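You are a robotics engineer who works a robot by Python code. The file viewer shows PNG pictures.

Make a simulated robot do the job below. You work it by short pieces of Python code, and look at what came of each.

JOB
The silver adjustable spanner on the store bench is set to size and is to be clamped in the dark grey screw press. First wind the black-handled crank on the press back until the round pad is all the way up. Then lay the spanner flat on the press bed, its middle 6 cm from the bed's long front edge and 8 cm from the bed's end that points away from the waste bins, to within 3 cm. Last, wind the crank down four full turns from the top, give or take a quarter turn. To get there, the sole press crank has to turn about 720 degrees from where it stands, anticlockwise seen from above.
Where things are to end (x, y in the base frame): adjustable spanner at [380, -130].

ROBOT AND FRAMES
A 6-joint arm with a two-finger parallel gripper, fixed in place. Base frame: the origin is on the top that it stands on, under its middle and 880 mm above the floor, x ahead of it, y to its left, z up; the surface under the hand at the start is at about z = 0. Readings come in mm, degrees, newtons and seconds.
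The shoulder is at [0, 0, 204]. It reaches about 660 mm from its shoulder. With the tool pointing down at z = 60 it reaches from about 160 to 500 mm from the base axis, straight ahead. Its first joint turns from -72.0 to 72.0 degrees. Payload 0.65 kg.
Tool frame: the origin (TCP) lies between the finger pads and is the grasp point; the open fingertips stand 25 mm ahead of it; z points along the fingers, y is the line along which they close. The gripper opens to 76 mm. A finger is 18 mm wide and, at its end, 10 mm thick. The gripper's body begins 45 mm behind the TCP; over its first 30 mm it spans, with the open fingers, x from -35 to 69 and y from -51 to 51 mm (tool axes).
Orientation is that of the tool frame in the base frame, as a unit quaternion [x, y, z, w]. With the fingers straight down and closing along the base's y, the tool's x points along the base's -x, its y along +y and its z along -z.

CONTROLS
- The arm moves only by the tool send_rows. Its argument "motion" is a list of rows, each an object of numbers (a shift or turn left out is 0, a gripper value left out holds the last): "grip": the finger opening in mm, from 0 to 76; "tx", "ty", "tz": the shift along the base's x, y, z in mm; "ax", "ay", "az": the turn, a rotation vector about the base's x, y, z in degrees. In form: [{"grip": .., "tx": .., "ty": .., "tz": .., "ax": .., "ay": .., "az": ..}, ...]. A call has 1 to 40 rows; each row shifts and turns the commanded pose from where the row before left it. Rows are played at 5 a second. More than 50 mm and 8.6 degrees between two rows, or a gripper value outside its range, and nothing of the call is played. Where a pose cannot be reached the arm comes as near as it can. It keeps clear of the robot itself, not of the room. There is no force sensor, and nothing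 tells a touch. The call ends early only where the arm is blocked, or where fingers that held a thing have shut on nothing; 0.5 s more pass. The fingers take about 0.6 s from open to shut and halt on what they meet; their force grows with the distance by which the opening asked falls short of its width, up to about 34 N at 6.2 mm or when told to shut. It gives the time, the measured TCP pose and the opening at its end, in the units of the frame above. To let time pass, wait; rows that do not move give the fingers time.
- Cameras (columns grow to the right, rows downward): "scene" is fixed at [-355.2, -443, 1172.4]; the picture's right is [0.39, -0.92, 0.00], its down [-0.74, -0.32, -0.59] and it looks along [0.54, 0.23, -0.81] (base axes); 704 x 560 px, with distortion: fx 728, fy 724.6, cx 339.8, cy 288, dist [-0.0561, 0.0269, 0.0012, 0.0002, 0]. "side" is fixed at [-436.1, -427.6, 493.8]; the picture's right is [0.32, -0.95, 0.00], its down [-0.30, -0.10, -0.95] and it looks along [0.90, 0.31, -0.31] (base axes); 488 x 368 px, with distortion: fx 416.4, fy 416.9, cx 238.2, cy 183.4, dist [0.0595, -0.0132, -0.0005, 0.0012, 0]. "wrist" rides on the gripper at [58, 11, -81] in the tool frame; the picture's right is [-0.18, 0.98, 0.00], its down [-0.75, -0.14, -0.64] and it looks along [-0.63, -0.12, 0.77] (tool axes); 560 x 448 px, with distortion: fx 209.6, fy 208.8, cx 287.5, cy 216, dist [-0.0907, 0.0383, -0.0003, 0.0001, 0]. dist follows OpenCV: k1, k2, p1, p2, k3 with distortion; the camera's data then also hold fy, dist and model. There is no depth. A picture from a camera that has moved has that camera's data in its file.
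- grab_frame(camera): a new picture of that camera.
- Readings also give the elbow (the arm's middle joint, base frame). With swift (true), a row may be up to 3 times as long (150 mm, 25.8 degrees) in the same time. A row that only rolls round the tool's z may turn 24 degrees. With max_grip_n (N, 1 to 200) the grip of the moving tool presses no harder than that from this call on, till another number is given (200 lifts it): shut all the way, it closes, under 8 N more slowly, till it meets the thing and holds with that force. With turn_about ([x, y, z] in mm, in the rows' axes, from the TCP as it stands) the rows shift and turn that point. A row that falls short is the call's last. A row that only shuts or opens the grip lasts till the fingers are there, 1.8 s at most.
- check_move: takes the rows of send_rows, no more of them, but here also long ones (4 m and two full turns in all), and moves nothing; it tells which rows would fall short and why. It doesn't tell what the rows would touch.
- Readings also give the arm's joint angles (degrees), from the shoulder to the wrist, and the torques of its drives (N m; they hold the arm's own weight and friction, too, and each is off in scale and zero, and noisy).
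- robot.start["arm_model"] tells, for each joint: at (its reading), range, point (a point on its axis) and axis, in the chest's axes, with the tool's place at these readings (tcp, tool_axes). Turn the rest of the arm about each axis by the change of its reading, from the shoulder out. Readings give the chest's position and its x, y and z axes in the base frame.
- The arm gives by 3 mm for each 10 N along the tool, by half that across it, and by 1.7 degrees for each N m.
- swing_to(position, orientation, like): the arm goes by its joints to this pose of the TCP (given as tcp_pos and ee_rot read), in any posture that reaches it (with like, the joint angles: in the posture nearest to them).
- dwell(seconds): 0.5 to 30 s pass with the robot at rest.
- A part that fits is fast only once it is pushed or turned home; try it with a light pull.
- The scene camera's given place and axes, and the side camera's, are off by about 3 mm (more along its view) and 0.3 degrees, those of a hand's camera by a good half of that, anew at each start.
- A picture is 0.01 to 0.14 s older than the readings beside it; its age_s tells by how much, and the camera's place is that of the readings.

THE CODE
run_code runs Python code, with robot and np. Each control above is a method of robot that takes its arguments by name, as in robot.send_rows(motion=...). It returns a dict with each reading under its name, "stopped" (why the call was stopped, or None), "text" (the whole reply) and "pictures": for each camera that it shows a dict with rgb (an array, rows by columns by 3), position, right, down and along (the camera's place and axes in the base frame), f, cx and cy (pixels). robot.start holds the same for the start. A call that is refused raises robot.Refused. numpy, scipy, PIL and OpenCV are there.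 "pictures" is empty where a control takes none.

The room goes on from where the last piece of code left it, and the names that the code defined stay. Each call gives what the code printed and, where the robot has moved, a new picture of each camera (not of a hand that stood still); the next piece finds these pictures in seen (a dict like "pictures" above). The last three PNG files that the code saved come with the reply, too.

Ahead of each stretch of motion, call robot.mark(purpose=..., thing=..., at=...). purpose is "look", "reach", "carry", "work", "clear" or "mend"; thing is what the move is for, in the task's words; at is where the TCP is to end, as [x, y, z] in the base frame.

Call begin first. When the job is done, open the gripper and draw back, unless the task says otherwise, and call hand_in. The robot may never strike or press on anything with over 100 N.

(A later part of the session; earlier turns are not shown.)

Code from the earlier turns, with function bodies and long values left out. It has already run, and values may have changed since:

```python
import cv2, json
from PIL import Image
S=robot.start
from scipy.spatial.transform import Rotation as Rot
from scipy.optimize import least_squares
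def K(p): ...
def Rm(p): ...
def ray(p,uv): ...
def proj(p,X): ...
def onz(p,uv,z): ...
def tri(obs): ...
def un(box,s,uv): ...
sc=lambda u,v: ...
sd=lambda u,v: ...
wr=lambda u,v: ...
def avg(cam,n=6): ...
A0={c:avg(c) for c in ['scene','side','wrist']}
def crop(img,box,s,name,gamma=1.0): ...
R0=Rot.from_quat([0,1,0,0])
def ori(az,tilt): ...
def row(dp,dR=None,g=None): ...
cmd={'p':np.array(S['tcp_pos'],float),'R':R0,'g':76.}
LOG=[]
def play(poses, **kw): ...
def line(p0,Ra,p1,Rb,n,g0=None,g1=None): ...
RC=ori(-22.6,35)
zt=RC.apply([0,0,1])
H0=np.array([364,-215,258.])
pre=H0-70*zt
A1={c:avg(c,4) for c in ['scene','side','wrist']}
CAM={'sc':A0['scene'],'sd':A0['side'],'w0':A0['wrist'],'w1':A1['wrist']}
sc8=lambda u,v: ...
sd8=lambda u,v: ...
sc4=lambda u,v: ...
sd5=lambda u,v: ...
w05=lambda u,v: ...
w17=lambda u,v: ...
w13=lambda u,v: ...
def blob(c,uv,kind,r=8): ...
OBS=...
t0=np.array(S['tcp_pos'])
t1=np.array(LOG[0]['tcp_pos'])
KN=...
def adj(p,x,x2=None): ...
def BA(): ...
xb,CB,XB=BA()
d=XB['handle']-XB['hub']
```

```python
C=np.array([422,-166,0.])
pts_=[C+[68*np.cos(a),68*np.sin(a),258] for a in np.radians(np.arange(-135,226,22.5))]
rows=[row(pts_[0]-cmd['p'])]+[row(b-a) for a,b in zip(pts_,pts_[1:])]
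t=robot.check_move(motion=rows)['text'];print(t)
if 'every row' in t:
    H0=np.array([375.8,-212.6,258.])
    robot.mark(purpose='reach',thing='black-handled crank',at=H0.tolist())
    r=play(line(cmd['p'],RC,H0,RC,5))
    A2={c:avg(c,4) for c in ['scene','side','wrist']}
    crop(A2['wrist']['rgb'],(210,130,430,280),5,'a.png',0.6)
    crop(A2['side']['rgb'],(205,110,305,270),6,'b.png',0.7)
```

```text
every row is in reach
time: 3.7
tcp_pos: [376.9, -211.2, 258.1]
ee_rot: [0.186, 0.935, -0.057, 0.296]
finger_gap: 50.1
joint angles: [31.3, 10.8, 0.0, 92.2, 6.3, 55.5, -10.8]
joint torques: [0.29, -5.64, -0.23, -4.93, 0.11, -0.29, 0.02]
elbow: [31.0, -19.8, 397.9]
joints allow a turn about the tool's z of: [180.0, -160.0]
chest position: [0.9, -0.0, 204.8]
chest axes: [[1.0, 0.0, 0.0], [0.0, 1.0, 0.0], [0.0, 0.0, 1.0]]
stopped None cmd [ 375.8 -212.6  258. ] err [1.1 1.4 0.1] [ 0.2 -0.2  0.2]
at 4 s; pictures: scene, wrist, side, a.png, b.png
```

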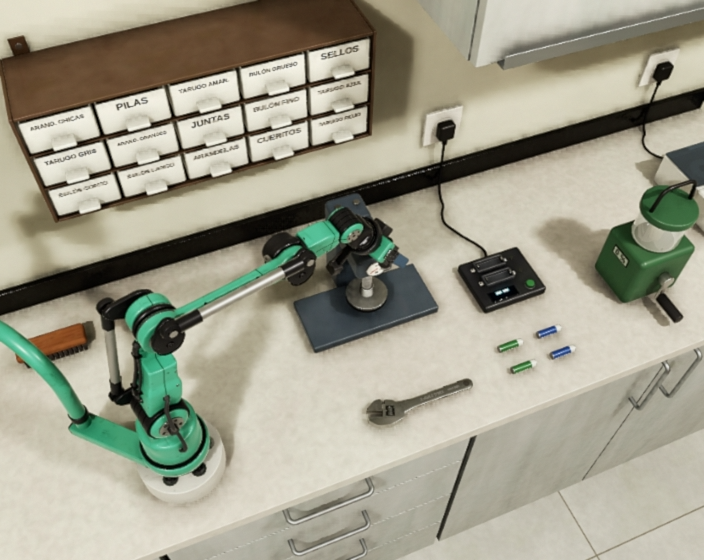

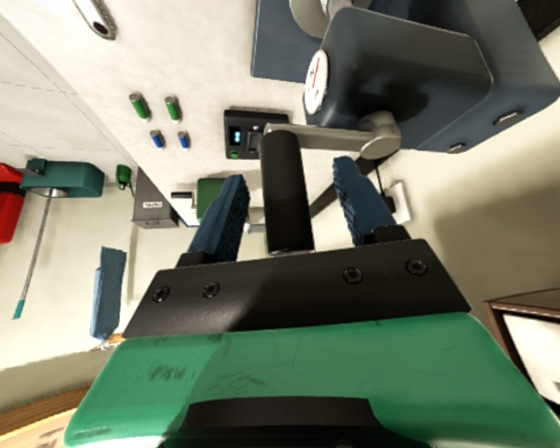

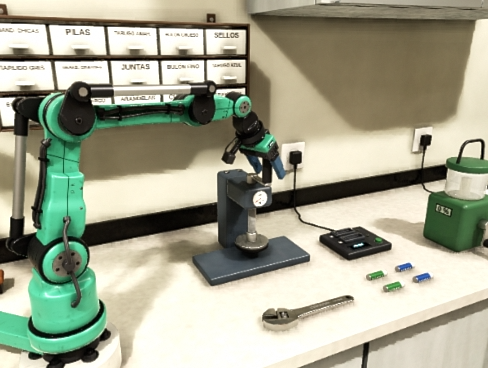

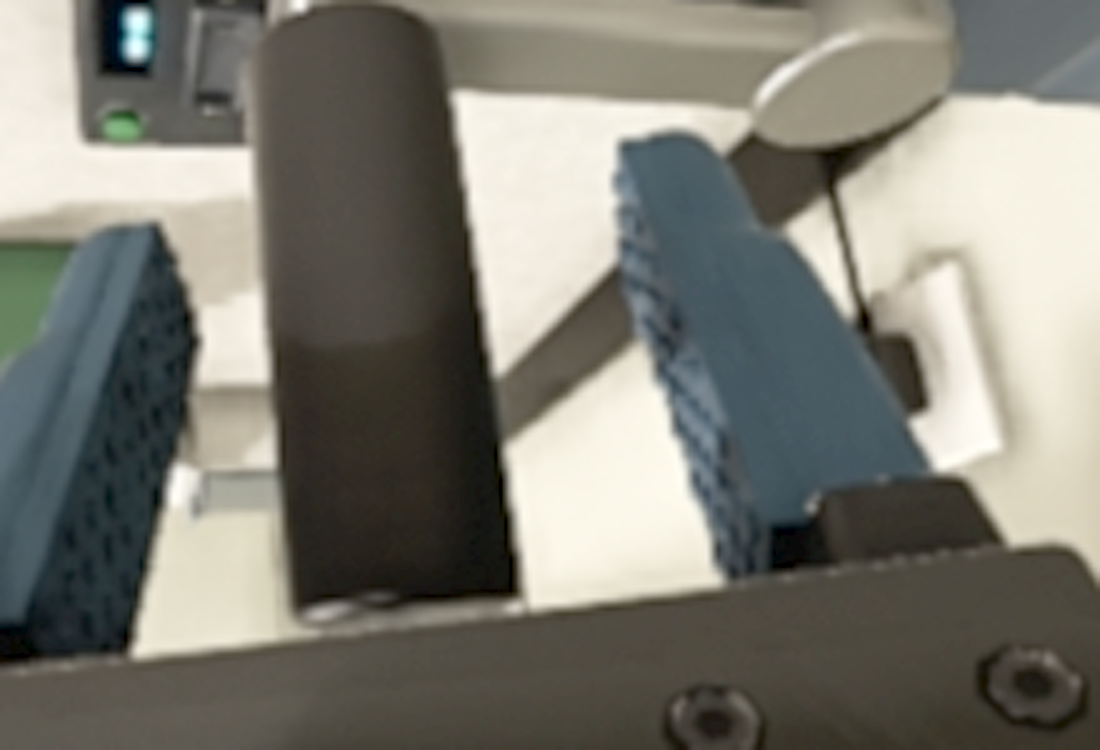

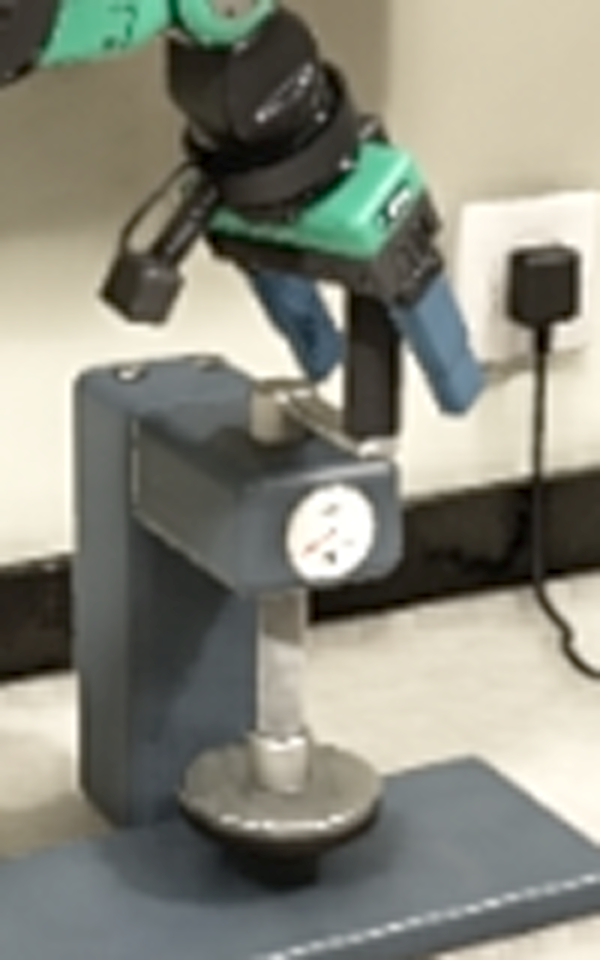

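```python
CAM['w2']=A2['wrist']
w25=lambda u,v:('w2',un((210,130),5,(u,v)))
OBS['handle'].append(w25(409,610));OBS['hub'].append(w25(853,87))
OBS['btn'].append(blob(*w25(122,125),'g'))
OBS['bolt1'].append(('w2',np.array([507.5,120.2])));OBS['bolt2'].append(('w2',np.array([457,148.5])))
OBS['g1'].append(blob('w2',(173,112),'g',12));OBS['g2'].append(blob('w2',(141,109),'g',12))
OBS['b1'].append(blob('w2',(184,141),'b',10));OBS['b2'].append(blob('w2',(158,141),'b',10))
xb,CB,XB=BA()
d=XB['handle']-XB['hub'];print(np.hypot(*d[:2]),np.degrees(np.arctan2(d[1],d[0])))
# handle silhouette: tangent directions in plan
def sil(p,L,Rr):
    a=[np.mean([np.arctan2(*ray(p,uv)[1][[1,0]]) for uv in E]) for E in (L,Rr)]
    return p['position'][:2],(a[0]+a[1])/2,abs(a[0]-a[1])/2
o,a,h=sil(CB['w2'],[w25(268,290)[1],w25(289,560)[1]],[w25(470,220)[1],w25(508,510)[1]])
for rr in (9,9.5,10):print(rr,o+rr/np.sin(h)*np.array([np.cos(a),np.sin(a)]))
o,a,h=sil(CB['w1'],[w17(170,600)[1],w17(186,740)[1]],[w17(332,470)[1],w17(371,720)[1]])
for rr in (9,9.5,10):print(rr,o+rr/np.sin(h)*np.array([np.cos(a),np.sin(a)]))
crop(A2['wrist']['rgb'][::-1,::-1],(560-420,448-170,560-280,448),6,'a.png',1.0)
```

```text
[[-1.08 -5.13 -4.39 -0.2  -0.1  -0.02]
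 [-0.57 -0.11 -0.1  -0.08 -0.09 -0.02]
 [ 0.03  0.15 -1.9   0.02 -0.02 -0.09]
 [-0.1   0.1   0.1   0.03  0.01 -0.  ]
 [-0.07  0.05 -0.01 -0.04 -0.   -0.03]
 [ 0.18 -0.13 -0.16  0.02 -0.    0.01]] 18.707981630366252
handle [ 375.6 -212.6  280.2] [1.4 1.  0.9] [[-0.1, -0.0], [-0.1, -0.1], [0.0, 0.1], [-0.0, -0.1]]
hub [ 422.  -166.3  220.5] [2.  1.  1.2] [[0.2, 0.4], [0.0, 0.2], [-0.1, 0.1], [0.2, 0.0]]
bolt1 [480.  -82.8 203.6] [2.4 1.4 1.4] [[-0.1, -0.1], [0.1, 0.1], [-0.2, 0.2], [0.1, -0.1]]
bolt2 [ 506.4 -107.4  202.3] [2.6 1.3 1.4] [[-0.2, 0.1], [0.5, -0.1], [0.6, -0.2], [-0.2, 0.1]]
dial [ 395.  -191.8  175.5] [1.9 1.1 1.5] [[1.3, -0.8], [-0.6, -0.1], [-0.0, -0.2], [-0.1, -0.2]]
FL [ 288.4 -117.5   17.9] [3.1 1.8 3.4] [[-0.1, 0.4], [-0.4, -0.0], [-0.2, 0.8]]
FR [ 470.8 -298.1   17.9] [2.8 1.5 2.7] [[-0.2, -0.0], [0.1, 0.1], [-0.5, 0.9], [0.1, -0.3]]
BL [368.7 -36.5  19.5] [3.7 2.2 3.9] [[-0.0, 0.3], [-0.0, -0.0], [0.1, 0.3]]
BR [ 553.5 -216.5   17.9] [5.1 2.1 4.4] [[-0.0, -0.0], [0.0, 0.0]]
hole [ 336.7 -399.3    7.2] [1.9 1.7 2.1] [[-0.7, -0.1], [0.4, 0.2], [-0.0, 0.2]]
worm [ 226.2 -291.3   14.3] [2.3 1.5 2.7] [[-0.3, -0.2], [0.2, 0.1], [-0.1, -0.0]]
pad [ 421.9 -166.5   55.3] [2.1 1.2 2.4] [[-0.4, -0.0], [-0.2, 0.4], [0.1, 0.6]]
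btn [ 591.6 -450.5   26.9] [2.3 1.6 1.6] [[0.0, 0.4], [0.1, -0.2], [0.1, -0.0], [0.3, -0.1], [0.0, 0.2]]
g1 [ 446.2 -450.6    8.4] [2.  1.8 1.6] [[0.2, -0.2], [-0.2, 0.1], [0.0, -0.2], [-0.1, 0.0]]
g2 [ 410.9 -486.1    8.3] [1.9 1.9 1.5] [[0.4, -0.3], [-0.3, 0.1], [-0.1, -0.4], [-0.0, 0.1]]
b1 [ 506.6 -511.     8.5] [2.3 2.  1.7] [[0.3, -0.2], [-0.1, 0.0], [0.1, -0.2], [-0.2, -0.1]]
b2 [ 471.5 -546.6    8.2] [2.2 2.1 1.6] [[0.4, -0.3], [-0.2, 0.0], [-0.0, -0.3], [-0.1, -0.1]]
[array([0.1, 0.1]), array([-0.2,  0.1]), array([-1.1, -0.5]), array([0.3, 0. ]), array([ 0.3, -0.5])]
65.56057236654499 -134.99754870152125
9 [ 364.5 -206.3]
9.5 [ 368.5 -208.6]
10 [ 372.6 -210.9]
9 [ 361.7 -206. ]
9.5 [ 368.2 -209. ]
10 [ 374.8 -212. ]
at 4 s; pictures: a.png
```

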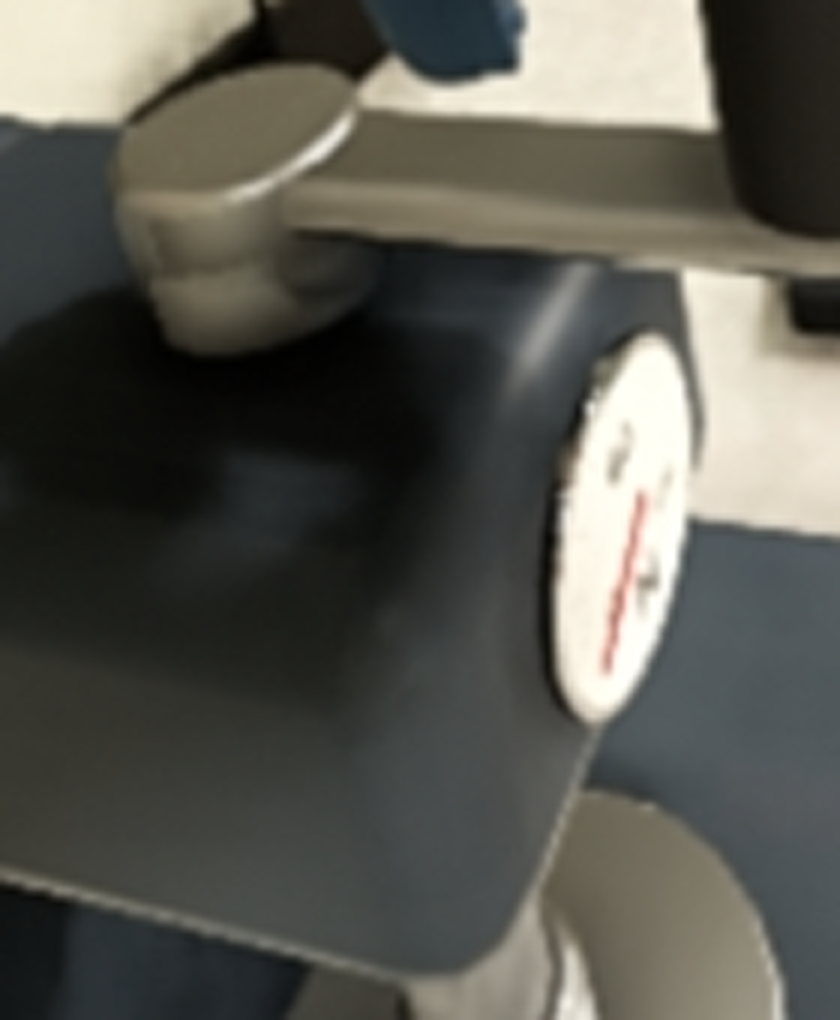

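```python
robot.mark(purpose='reach',thing='black-handled crank',at=H0.tolist())
r=play([(cmd['p'],RC,0)],max_grip_n=20)
RAD=65.4
ang=-135.
C=H0-RAD*np.array([np.cos(np.radians(ang)),np.sin(np.radians(ang)),0]);print(C)
def cp(a,rad=None): 
    return C+(rad or RAD)*np.array([np.cos(np.radians(a)),np.sin(np.radians(a)),0])
G0=avg('wrist',2)
def wind(steps):
    global ang
    aa=ang+np.cumsum(steps)
    robot.mark(purpose='work',thing='black-handled crank',at=cp(aa[-1]).round(1).tolist())
    r=play([(cp(a,RAD+(0.8*(abs(s)/15)**2 if i<len(aa)-1 else 0)),RC,None) for i,(a,s) in enumerate(zip(aa,steps))])
    ang=aa[-1]
    d=np.array(r['tcp_pos'])-C;print('ang cmd',ang,'meas',np.degrees(np.arctan2(d[1],d[0])),'rad',np.hypot(*d[:2]))
    return r
if 15<r['finger_gap']<23:
    r=wind([6,12,15,15,15,15,9,3])
    A3={c:avg(c,4) for c in ['scene','side','wrist']}
    def pair(ims,box,s,name,gamma=0.7):
        x0,y0,x1,y1=box
        im=np.hstack([cv2.resize(i[y0:y1,x0:x1],None,fx=s,fy=s,interpolation=cv2.INTER_CUBIC) for i in ims])
        Image.fromarray((255*(im/255.)**gamma).astype(np.uint8)).save(name)
    pair([A2['side']['rgb'],A3['side']['rgb']],(225,190,280,265),10,'a.png')
    pair([G0['rgb'],A3['wrist']['rgb']],(220,110,360,270),4,'b.png')
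```

```text
time: 5.5
tcp_pos: [375.3, -212.7, 256.8]
ee_rot: [0.186, 0.935, -0.058, 0.295]
finger_gap: 21.8
joint angles: [31.5, 10.8, 0.0, 92.2, 6.2, 55.5, -10.8]
joint torques: [-2.25, -5.83, -0.22, -4.73, 0.71, -0.21, 0.06]
elbow: [32.5, -22.0, 402.3]
joints allow a turn about the tool's z of: [180.0, -160.0]
chest position: [0.9, -0.0, 204.8]
chest axes: [[1.0, 0.0, 0.0], [0.0, 1.0, 0.0], [0.0, 0.0, 1.0]]
stopped None cmd [ 375.8 -212.6  258. ] err [-0.5 -0.1 -1.2] [ 0.1 -0.   0.1]
[ 422.  -166.4  258. ]
time: 7.5
tcp_pos: [470.5, -216.7, 257.4]
ee_rot: [0.182, 0.936, -0.057, 0.296]
finger_gap: 21.8
joint angles: [25.3, 38.9, 0.0, 80.6, 2.3, 55.1, -3.9]
joint torques: [-6.2, -8.73, -0.26, -4.76, 1.58, 1.32, 0.23]
elbow: [110.8, -53.0, 357.6]
joints allow a turn about the tool's z of: [170.0, -170.0]
chest position: [0.9, -0.0, 204.8]
chest axes: [[1.0, 0.0, 0.0], [0.0, 1.0, 0.0001], [0.0, -0.0001, 1.0]]
stopped None cmd [ 468.3 -212.6  258. ] err [ 2.2 -4.1 -0.6] [ 0.  -0.1  0.6]
ang cmd -45.0 meas -46.09565805565346 rad 69.8749256291872
at 7 s; pictures: scene, wrist, side, a.png, b.png
```

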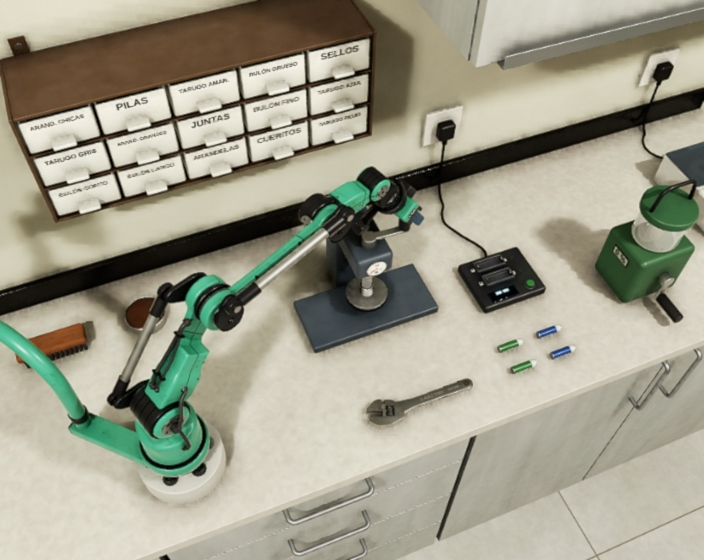

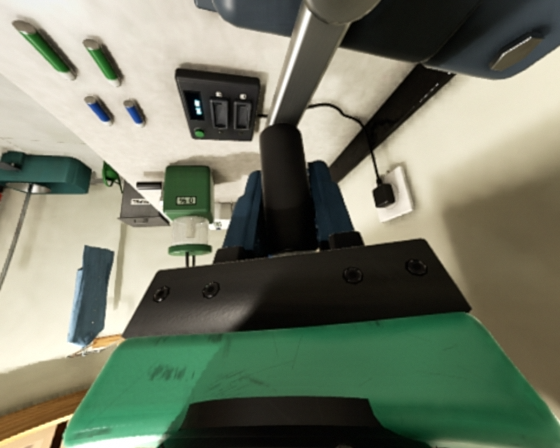

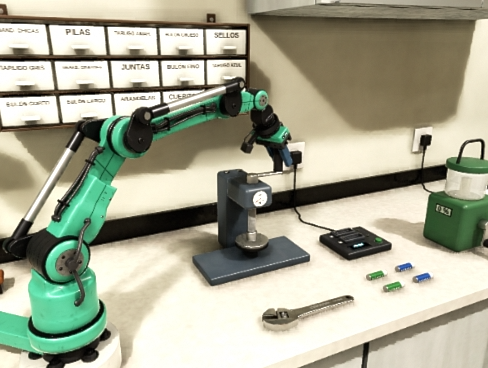

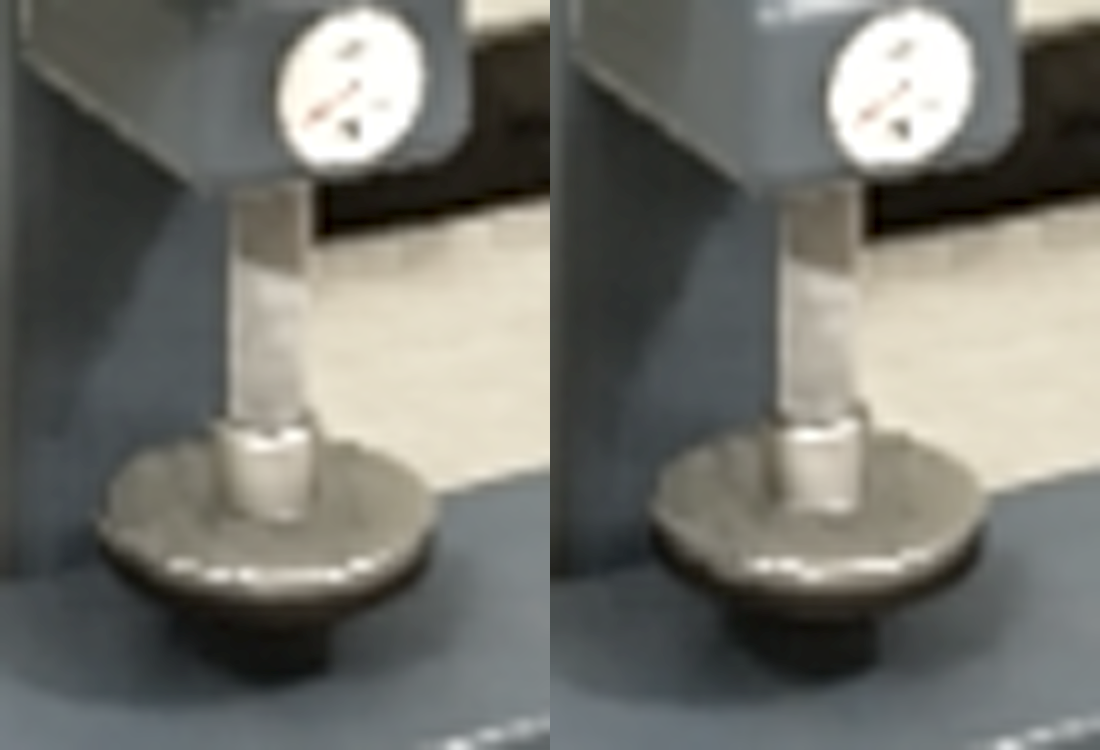

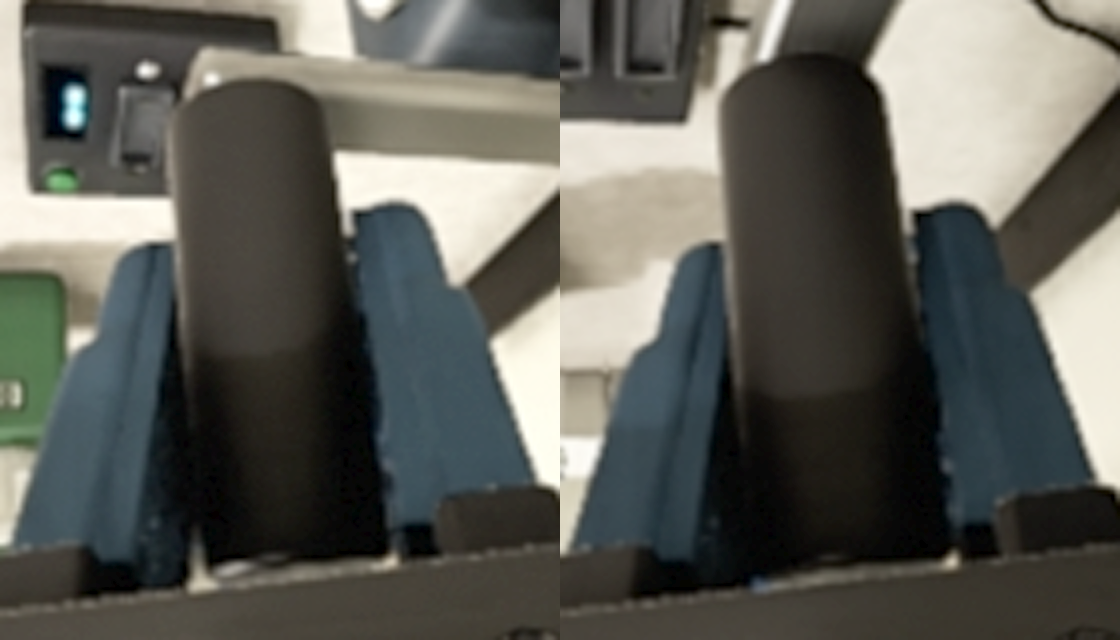

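```python
def W(p): return adj(p,xb[12:18])
def edges(p,rows_,c0=250,c1=322):
    g=p['rgb'].astype(float);out=[]
    for v in rows_:
        l=g[v,:,0]
        # walk out from centre until bright
        c=283;res=[]
        for s in(-1,1):
            u=c
            while l[u]<120 and 240<u<335:u+=s
            res.append(u-s*(l[u]-120)/(l[u]-l[u-s]+1e-6))
        out.append((v,*res))
    return out
for nm,p in [('A2',A2['wrist']),('G0',G0),('A3',A3['wrist'])]:
    e=edges(p,[160,161,162,163]);print(nm,np.array(e).round(1).tolist())
    o,a,h=sil(W(p),[np.array([l,v]) for v,l,r_ in e],[np.array([r_,v]) for v,l,r_ in e])
    for rr in(10.4,11):print(rr,rr/np.sin(h),o+rr/np.sin(h)*np.array([np.cos(a),np.sin(a)]))
w3=W(A3['wrist']);CAM3=dict(CAM)
CAM['w3']=A3['wrist']
for n,b in [('btn',blob('w3',(200,134),'g')),('b1',blob('w3',(134,113),'b',15)),('b2',blob('w3',(99,111),'b',16)),('g1',blob('w3',(104,63),'g',24))]:
    print(n,proj(w3,XB[n]),b[1])
del CAM['w3']
print(proj(w3,XB['bolt2']),proj(w3,XB['hub']))
def shift(a,b,box):
    x0,y0,x1,y1=box
    from scipy.ndimage import map_coordinates,gaussian_filter
    ga=gaussian_filter(a.astype(float).mean(2),0.7);gb=gaussian_filter(b.astype(float).mean(2),0.7)
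    yy,xx=np.mgrid[y0:y1,x0:x1];T=ga[y0:y1,x0:x1].ravel()
    best=max((np.corrcoef(T,map_coordinates(gb,[yy+dy,xx+dx],order=1).ravel())[0,1],dx,dy) for dx in np.arange(-1,1.6,.1) for dy in np.arange(-14,14,.05))
    return np.round(best,3).tolist()
print('pad side',shift(A2['side']['rgb'],A3['side']['rgb'],(236,238,268,252)))
print('pad scene',shift(A2['scene']['rgb'],A3['scene']['rgb'],(345,288,390,314)))
print('dial side',shift(A2['side']['rgb'],A3['side']['rgb'],(250,192,270,208)))
crop(A3['wrist']['rgb'],(240,0,560,160),3,'a.png',0.7)
pair([A2['side']['rgb'],A3['side']['rgb']],(225,120,305,210),7,'b.png')
pair([A0['scene']['rgb'],A3['scene']['rgb']],(345,190,435,315),6,'c.png')
```

```text
A2 [[160.0, 260.6, 301.7], [161.0, 260.7, 301.8], [162.0, 260.7, 301.8], [163.0, 260.7, 301.9]]
10.4 95.30567438092112 [ 374.8 -212.3]
11 100.80407867212811 [ 379.6 -215. ]
G0 [[160.0, 263.4, 304.3], [161.0, 263.6, 304.5], [162.0, 263.7, 304.8], [163.0, 263.8, 305.3]]
10.4 95.49930978596456 [ 376.6 -211.9]
11 101.00888535053943 [ 381.5 -214.6]
A3 [[160.0, 260.6, 304.7], [161.0, 260.7, 305.0], [162.0, 260.8, 305.4], [163.0, 260.9, 305.6]]
10.4 88.36061458779889 [ 464.1 -213. ]
11 93.45834235247959 [ 468.6 -215.4]
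btn [[198.8 132.8]] [199.1 133.5]
b1 [[133.3 114.3]] [133.7 114.7]
b2 [[ 98.2 111.7]] [ 98.2 111.9]
g1 [[101.9  64.2]] [101.9  63.8]
[[514.7  50.5]] [[349.7 -51.5]]
pad side [0.984, 0.1, -0.75]
pad scene [0.996, -0.0, -0.45]
dial side [0.995, -0.1, -0.1]
at 7 s; pictures: a.png, b.png, c.png
```

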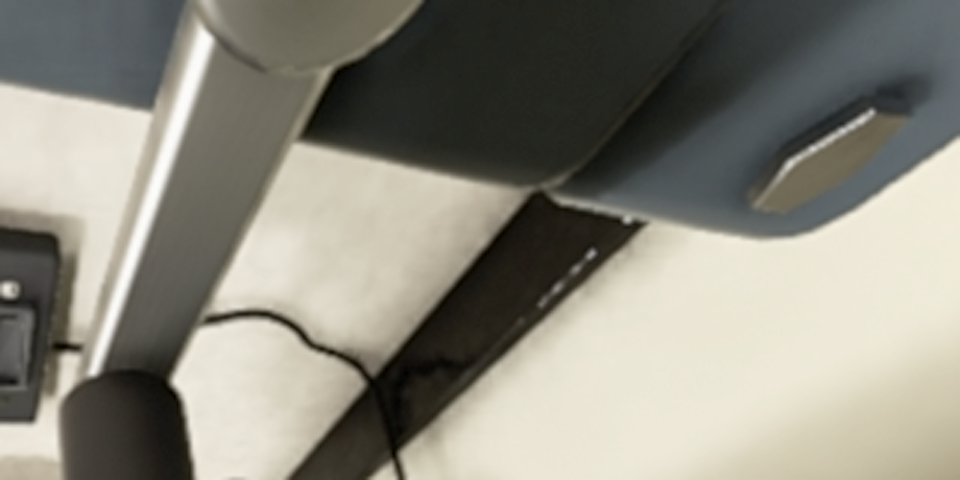

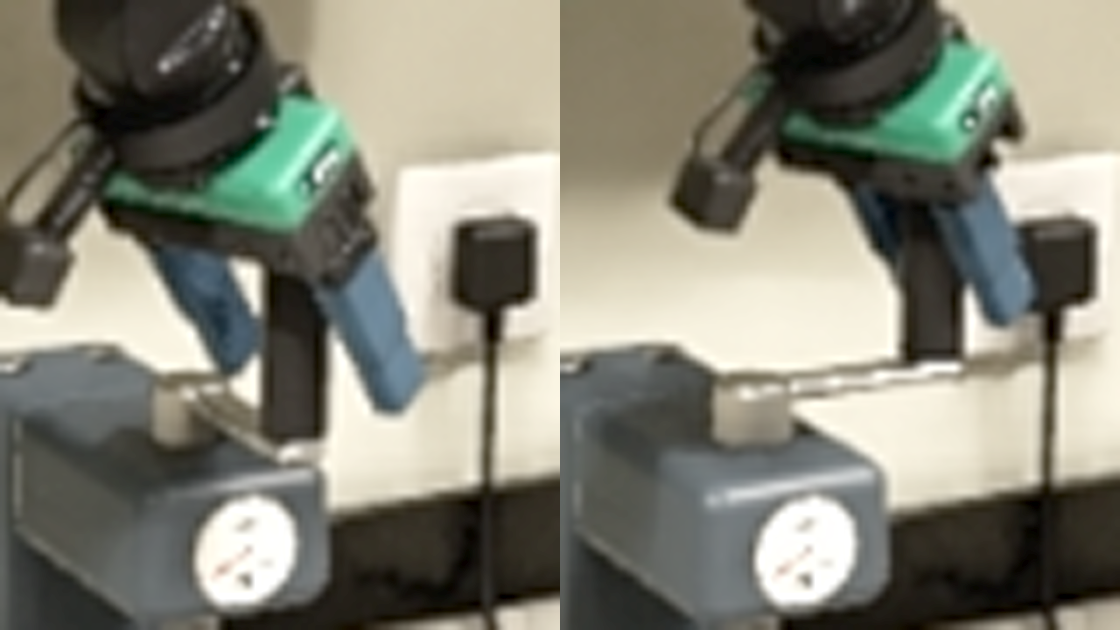

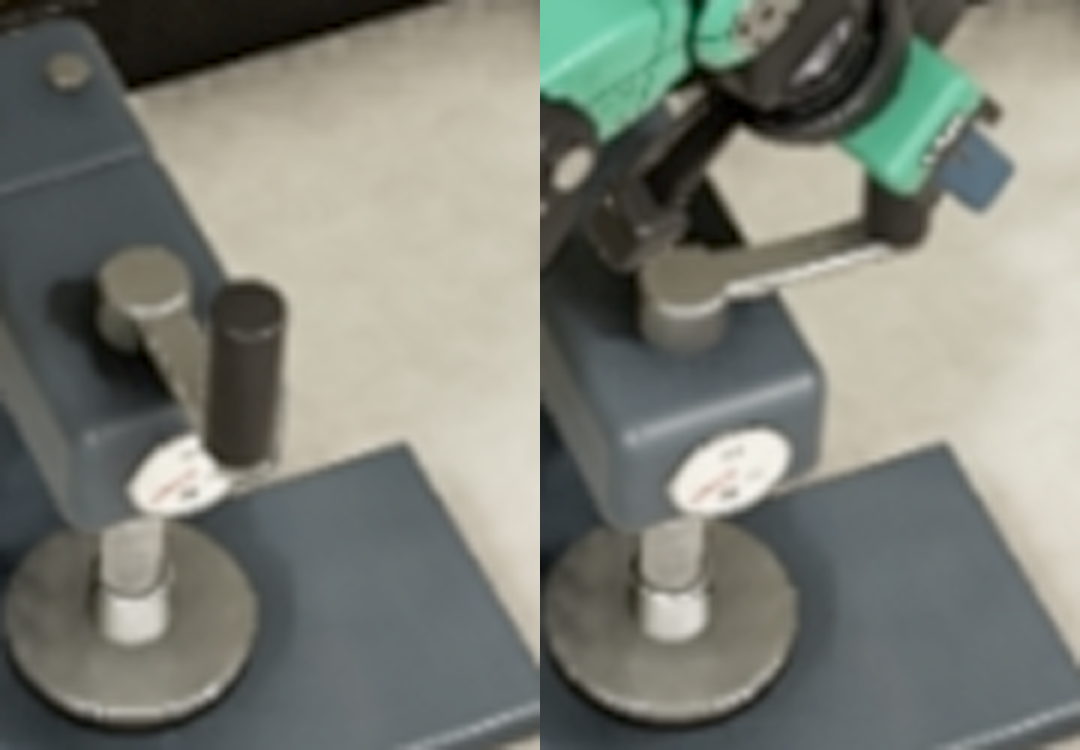

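```python
E=[un((240,0),3,uv) for uv in [(199,2),(215,35),(245,60),(290,72),(340,65),(385,40),(419,2)]]
for z in (219,220.5):
    Q=np.array([onz(w3,uv,z)[:2] for uv in E])
    print(z,least_squares(lambda c:np.hypot(*(Q-c[:2]).T)-c[2],[422,-166,13]).x)
Q=np.array([onz(CB['w2'],w25(*uv)[1],220.5)[:2] for uv in [(752,112),(780,143),(840,147),(910,120),(952,75),(935,35),(880,27),(800,58)]])
print(least_squares(lambda c:np.hypot(*(Q-c[:2]).T)-c[2],[422,-166,13]).x)
# quasi-static model, tool-plane axes (x outward, y left)
def sim(N,mu=0.9,T0=0.15e3,ff=lambda a:0,sgn=1,kx=3.3,ky=4.,R=65,r=11):
    th=np.radians(-112.4);s=0;out=[];da=np.radians(2)*sgn
    for a in th+da*np.arange(1,361):
        c=np.array([R*np.cos(a)+ff(a),R*np.sin(a)])
        def F(t,s_): return np.array([kx*(c[0]+s_-R*np.cos(t)),ky*(c[1]-R*np.sin(t))])
        def slip(t):
            Fy=F(t,0)[1];want=(-sgn*mu*Fy)/kx-c[0]+R*np.cos(t);m=r*abs(t-th)
            return np.clip(want,s-m,s+m)
        for t in th+sgn*np.radians(np.arange(0,12,0.05)):
            f=F(t,slip(t))
            if sgn*R*(-np.sin(t)*f[0]+np.cos(t)*f[1])<T0+mu*r*max(2*N,abs(f[1])):break
        s=slip(t);th=t;out.append((np.degrees(a)-22.6,np.degrees(a-t),s,*f))
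    return np.array(out)
for N in(20,10):
    o=sim(N);print(N,o[44],'max F',np.hypot(o[:,3],o[:,4]).max().round(1),'s',o[:,2].min().round(1),o[:,2].max().round(1))
print(sim(10)[180::12])
for A in(4,7):
  for ph in(-60,-40,-20):
    o=sim(10,ff=lambda a:A*np.cos(a-np.radians(ph)))[90:];print(A,ph,np.hypot(o[:,3],o[:,4]).max().round(1),o[:,2].min().round(1),o[:,2].max().round(1))
```

```text
219 [ 424.7 -165.5   12.9]
220.5 [ 423.8 -165.6   12.7]
[ 423.6 -166.7   13.2]
20 [-45.    6.4 -12.3 -30.4  26.2] max F 49.4 s -16.3 16.3
10 [-45.    5.5 -12.  -30.7  22.8] max F 46.9 s -15.5 15.5
[[227.    2.6  -1.6   3.9  -4.4]
 [251.    6.2  -5.4   5.3   0.2]
 [275.    9.1  -9.5   0.   16.2]
 [299.   10.2 -13.9 -19.7  33.4]
 [323.    3.8 -11.3 -33.4  16.5]
 [347.    0.5  -6.1 -20.4   2. ]
 [371.    0.6  -1.5  -6.2   2.3]
 [395.    1.6   0.4  -3.6   4. ]
 [419.    4.4   3.5  -4.5   3.6]
 [443.    7.9   7.4  -4.3  -7.2]
 [467.   10.   11.6   7.5 -25.7]
 [491.    7.9  14.4  32.8 -30.7]
 [515.    1.6   8.6  28.1  -7.2]
 [539.    0.2   3.7  12.5  -0.6]
 [563.    1.2   0.1   3.5  -3.9]]
4 -60 44.5 -16.6 18.2
4 -40 40.0 -17.1 17.1
4 -20 34.7 -15.5 15.5
7 -60 41.9 -14.8 19.9
7 -40 32.2 -17.0 17.7
7 -20 26.2 -15.5 15.5
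at 7 s; pictures: none, as the robot has not moved
```

```python
def look(tag,ref=None):
    A={c:avg(c,3) for c in ['scene','side','wrist']};HIST[tag]=A
    print('pad side',shift(A2['side']['rgb'],A['side']['rgb'],(236,238,268,252)),'scene',shift(A2['scene']['rgb'],A['scene']['rgb'],(345,296,390,314)),'bed',shift(A2['scene']['rgb'],A['scene']['rgb'],(415,290,445,322)))
    pair([A2['side']['rgb'],A['side']['rgb']],(205,125,305,265),6,'a.png')
    pair([G0['rgb'],A['wrist']['rgb']],(220,110,360,270),4,'b.png')
    return A
HIST={}
r=wind([5,11]+[15]*10+[10,4])
A4=look(135)
```

```text
time: 10.5
tcp_pos: [375.7, -114.8, 256.5]
ee_rot: [0.179, 0.937, -0.056, 0.296]
finger_gap: 21.7
joint angles: [15.6, -0.5, 0.0, 93.2, -4.1, 55.2, 7.4]
joint torques: [6.03, -3.03, -0.21, -5.02, -1.83, -1.03, 0.32]
elbow: [-1.6, 1.8, 404.9]
joints allow a turn about the tool's z of: [160.0, -180.0]
chest position: [0.9, -0.0, 204.8]
chest axes: [[1.0, 0.0, 0.0], [0.0, 1.0, -0.0001], [0.0, 0.0001, 1.0]]
stopped None cmd [ 375.8 -120.1  258. ] err [-0.1  5.3 -1.5] [ 0.  -0.1  1. ]
ang cmd 135.0 meas 131.95347881465267 rad 69.32372830519229
pad side [0.964, 0.1, -2.4] scene [0.991, 0.1, -1.6] bed [1.0, -0.0, 0.0]
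at 11 s; pictures: scene, wrist, side, a.png, b.png
```

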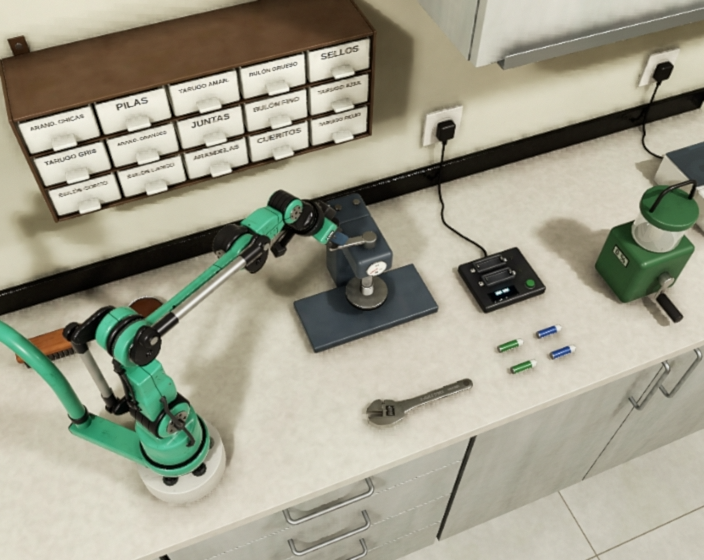

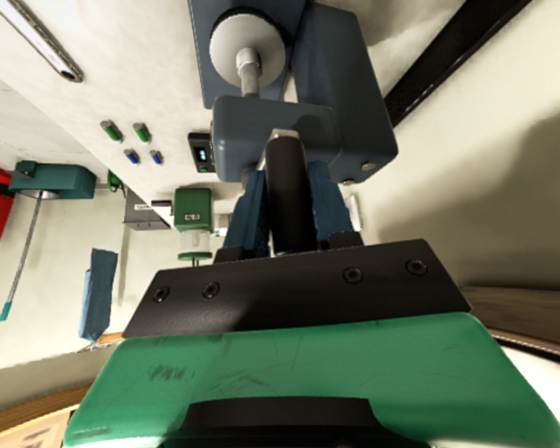

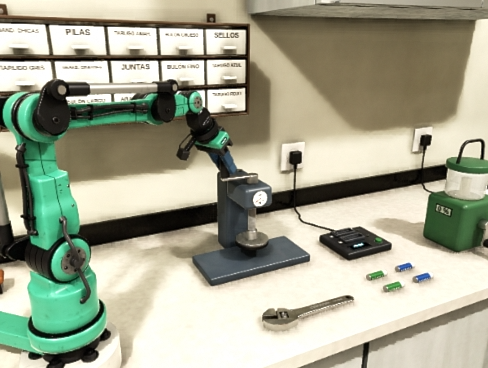

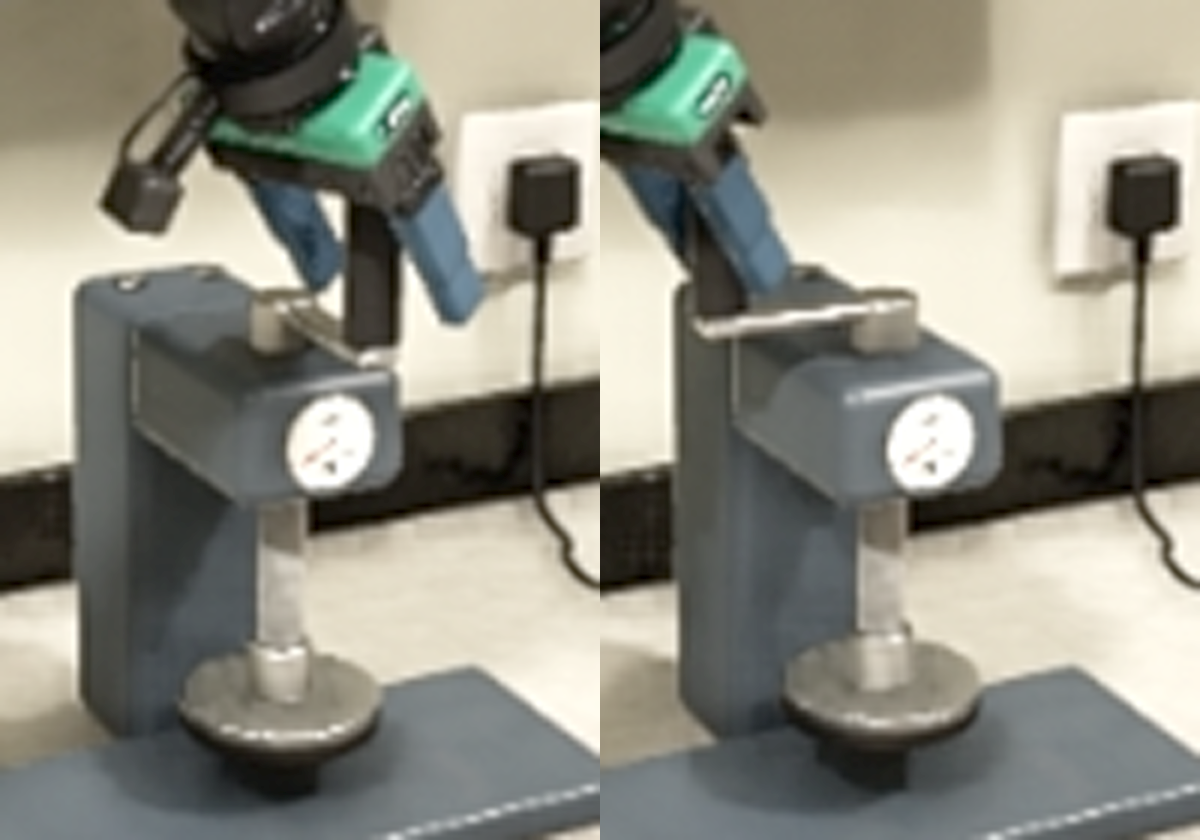

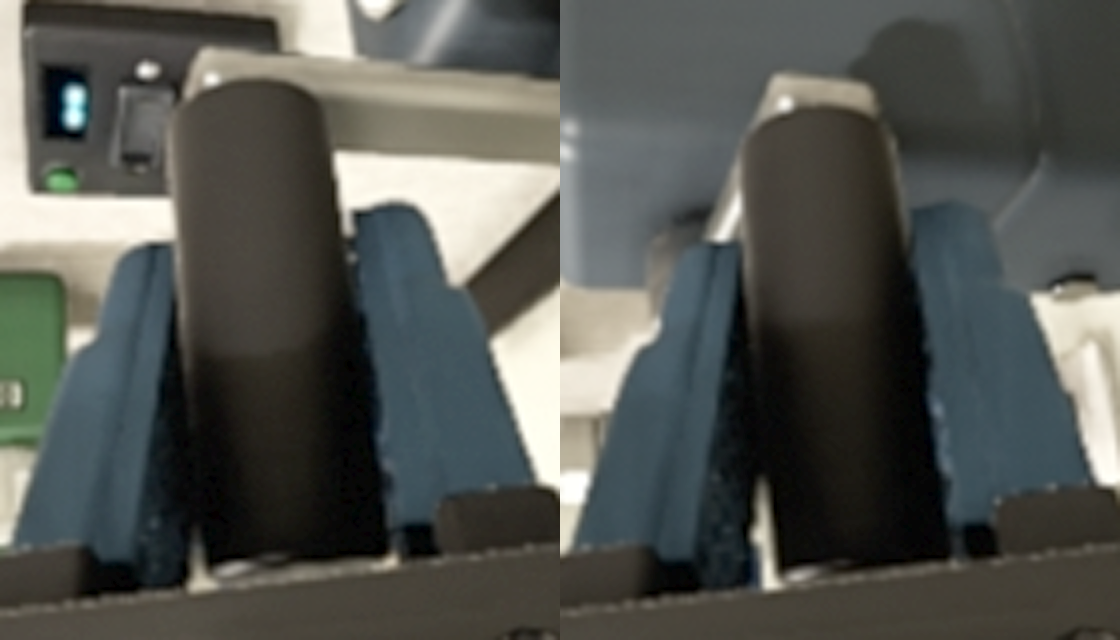

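```python
st=[5,11]+[15]*26+[12,9,5,3];print(ang+sum(st))
r=wind(st)
A5=look(570)
```

```text
570.0
time: 13.6
tcp_pos: [460.0, -230.9, 255.9]
ee_rot: [0.179, 0.937, -0.055, 0.294]
finger_gap: 21.9
joint angles: [27.9, 37.7, 0.0, 81.2, 4.4, 55.5, -7.6]
joint torques: [0.17, -8.25, -0.14, -4.59, -0.16, 0.07, 0.0]
elbow: [108.9, -56.8, 362.4]
joints allow a turn about the tool's z of: [180.0, -160.0]
chest position: [0.9, -0.0, 204.8]
chest axes: [[1.0, 0.0001, 0.0], [-0.0001, 1.0, 0.0], [0.0, 0.0, 1.0]]
stopped in row 14: the arm was blocked; the commanded pose is now the measured one
stopped stopped in row 14: the arm was blocked; the commanded pose is now the measured one cmd [ 365.4 -199.1  258. ] err [ 94.6 -31.8  -2.1] [0.2 0.1 1. ]
ang cmd 570.0 meas -59.542569615025414 rad 74.87741672941647
pad side [0.977, -0.0, -3.65] scene [0.988, 0.2, -2.7] bed [1.0, -0.0, 0.0]
at 14 s; pictures: scene, wrist, side, a.png, b.png
```

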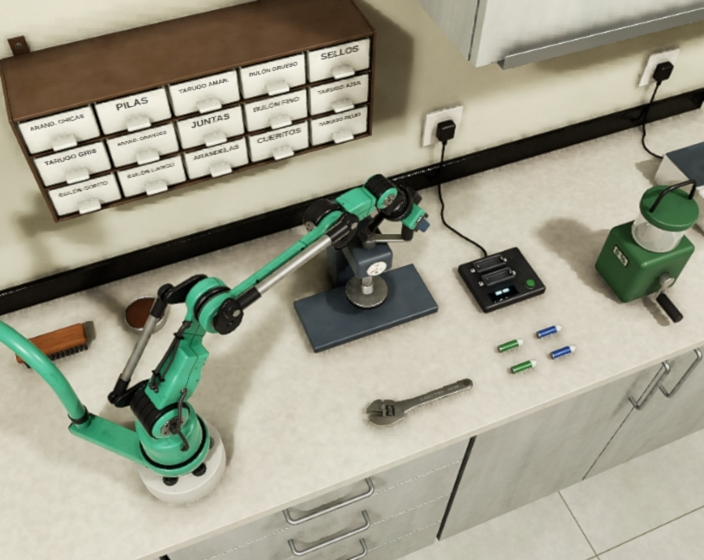

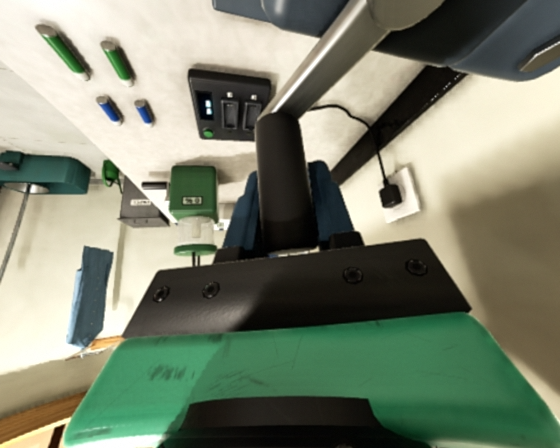

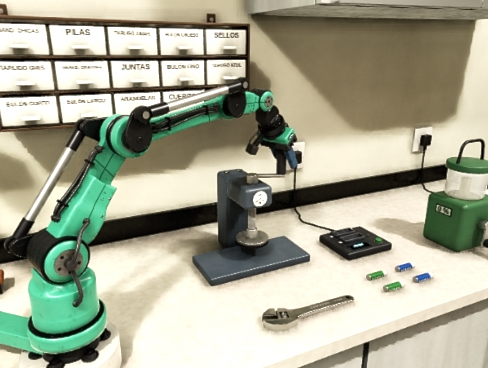

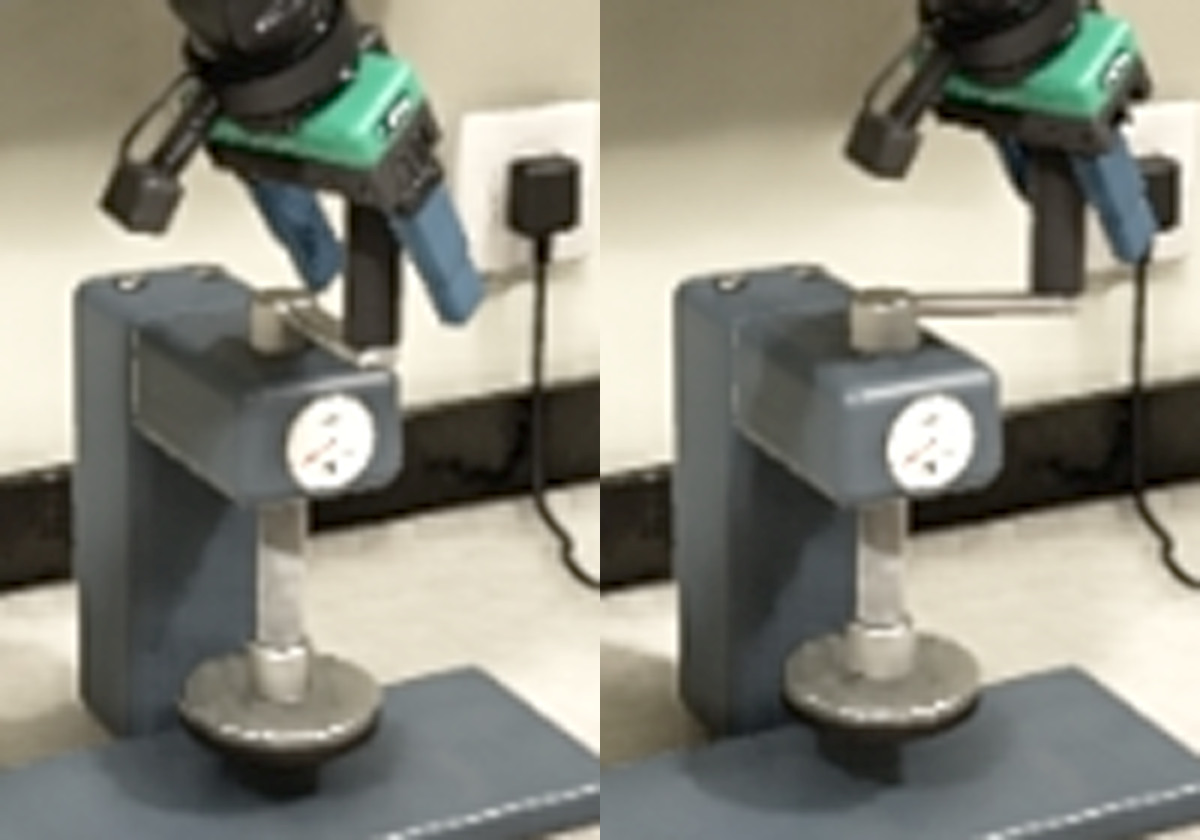

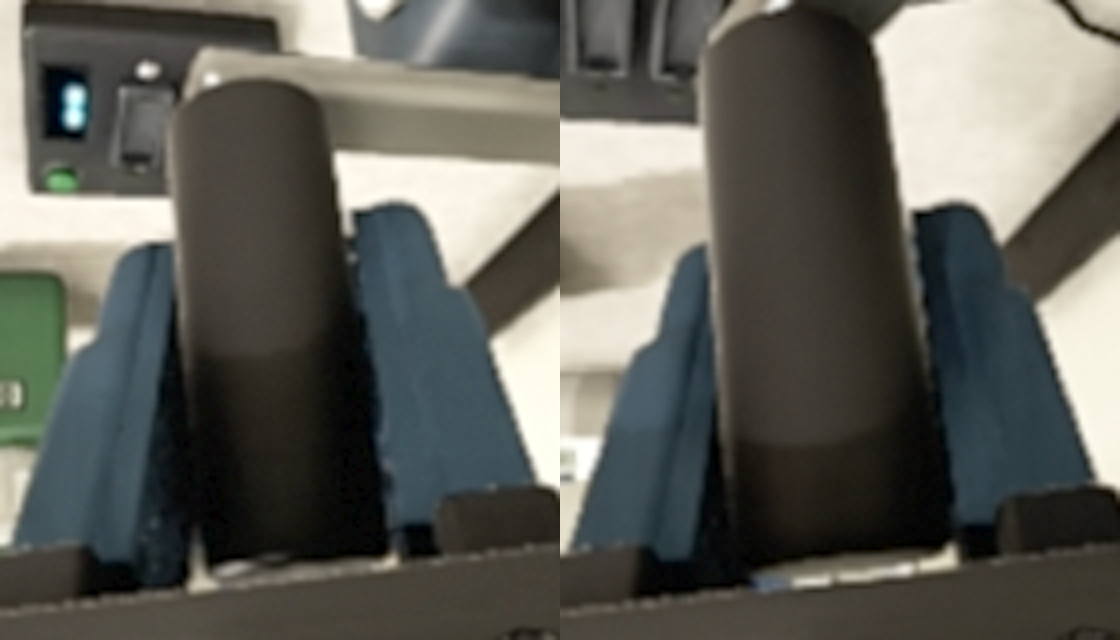

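```python
def sync(r):
    cmd['p']=np.array(r['tcp_pos'],float);cmd['R']=Rot.from_quat(r['ee_rot'])
sync(r)
xh=np.array([np.cos(np.radians(-22.6)),np.sin(np.radians(-22.6)),0]);yh=np.array([-xh[1],xh[0],0])
# handle place from its foot edge
for nm,p,uv,t in [('G0',G0,(250,80),LOG[2]),('A3',A3['wrist'],(808-560,54),LOG[3]),('A4',A4['wrist'],(818-560,105),LOG[4]),('A5',A5['wrist'],(795-560,10),LOG[5])]:
    w=W(p);e=onz(w,un((220,110),4,uv),218);d=e-w['position'];d[2]=0;h=e+11*d/np.linalg.norm(d)
    o=h-np.array(t['tcp_pos']);c=h-C
    print(nm,h,'s',(o@xh).round(1),'lat',(o@yh).round(1),'rad',np.hypot(*c[:2]).round(1),'ang',np.degrees(np.arctan2(c[1],c[0])).round(1))
def sim2(path,th,s,N,mu,T0,sgn=1,kx=3.,ky=3.3,R=65,r=11,dc=(0,0)):
    out=[];th=np.radians(th);dt=sgn*np.radians(np.arange(0,14,0.04))
    for c in path:
        c=c+dc;t=th+dt;Fy=ky*(c[1]-R*np.sin(t));m=r*np.abs(dt)
        ss=np.clip((-sgn*mu*Fy)/kx-c[0]+R*np.cos(t),s-m,s+m);Fx=kx*(c[0]+ss-R*np.cos(t))
        ok=sgn*R*(-np.sin(t)*Fx+np.cos(t)*Fy)<T0+mu*r*np.maximum(2*N,abs(Fy))
        i=np.argmax(ok) if ok.any() else -1
        s=ss[i];th=t[i];out.append((np.degrees(th),s,Fx[i],Fy[i]))
    return np.array(out)
def shape(ph,A,p0,sgn=1,Rr=65):
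    u=np.radians(ph-sgn*p0)*sgn;tri_=np.arcsin(np.sin(u))*11
    ff=np.clip(tri_,-A,A)
    return np.c_[Rr*np.cos(np.radians(ph))+ff,Rr*np.sin(np.radians(ph))]
ph=np.arange(-112.4,620,2.)
o=sim2(shape(ph,0,0),-112.4,0,20,.66,250);print('plain',o[45],o[135],np.hypot(o[:,2],o[:,3]).max(),o[:,1].min())
for A in(7,9,11):
  for p0 in(-70,-60,-50,-40,-30,-20):
    res=[]
    for mu,T0 in[(.5,250),(.66,250),(.9,150),(.9,300)]:
      for dc in[(0,0),(1.5,-1.5)]:
        o=sim2(shape(ph,A,p0),-112.4,A,12,mu,T0,dc=np.array(dc))[120:]
        res.append((np.hypot(o[:,2],o[:,3]).max(),np.abs(o[:,1]).max()))
    res=np.array(res);print(A,p0,res[:,0],res[:,1].max().round(1))
```

```text
G0 [ 384.2 -214.9  218. ] s 9.1 lat 1.4 rad 61.6 ang -127.9
A3 [ 473.  -215.8  218. ] s 2.0 lat 1.8 rad 71.0 ang -44.1
A4 [ 388.6 -119.7  218. ] s 13.8 lat 0.4 rad 57.4 ang 125.7
A5 [ 454.4 -225.4  218. ] s -7.3 lat 2.9 rad 67.3 ang -61.3
plain [-28.6 -10.  -21.1  20.8] [149.8  13.5  28.6 -26.3] 42.08429892658823 -16.714468102263606
7 -70 [12.8 19.9 15.  20.8 15.6 21.3 19.3 24.7] 13.1
7 -60 [15.9 22.9 16.7 24.5 15.6 24.  19.3 26. ] 13.0
7 -50 [19.1 26.3 20.4 27.9 19.  27.9 22.2 30.1] 12.5
7 -40 [22.  29.6 24.  31.7 23.1 32.2 26.4 34.6] 12.2
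7 -30 [25.4 32.9 27.3 36.4 26.9 36.5 30.4 39.1] 12.0
7 -20 [28.8 37.3 31.1 40.3 31.2 41.5 34.9 43.6] 11.8
9 -70 [ 9.6 16.4 11.1 16.7 10.8 15.3 14.4 18.4] 13.3
9 -60 [12.7 19.7 13.  20.6 10.8 19.6 14.4 21.6] 12.9
9 -50 [15.7 22.8 16.5 24.3 14.8 23.8 17.9 25.8] 12.8
9 -40 [19.  26.1 20.2 27.7 18.9 27.8 22.  29.9] 12.4
9 -30 [21.8 29.5 23.9 31.6 22.9 32.  26.2 34.4] 11.5
9 -20 [25.3 32.8 27.1 36.2 26.8 36.3 30.2 38.9] 10.7
11 -70 [ 7.4 12.9  8.7 12.9  8.7 11.4 11.5 13.6] 14.4
11 -60 [ 9.4 16.2  9.4 16.5  8.3 15.1 11.1 16.9] 13.9
11 -50 [12.7 19.6 12.9 20.5 10.7 19.4 13.7 21.4] 13.6
11 -40 [15.6 22.6 16.4 24.2 14.6 23.6 17.7 25.6] 13.5
11 -30 [18.8 26.  20.1 27.6 18.7 27.6 21.8 29.7] 12.7
11 -20 [21.7 29.4 23.7 31.4 22.7 31.8 26.  34.2] 11.9
at 14 s; pictures: none, as the robot has not moved
```

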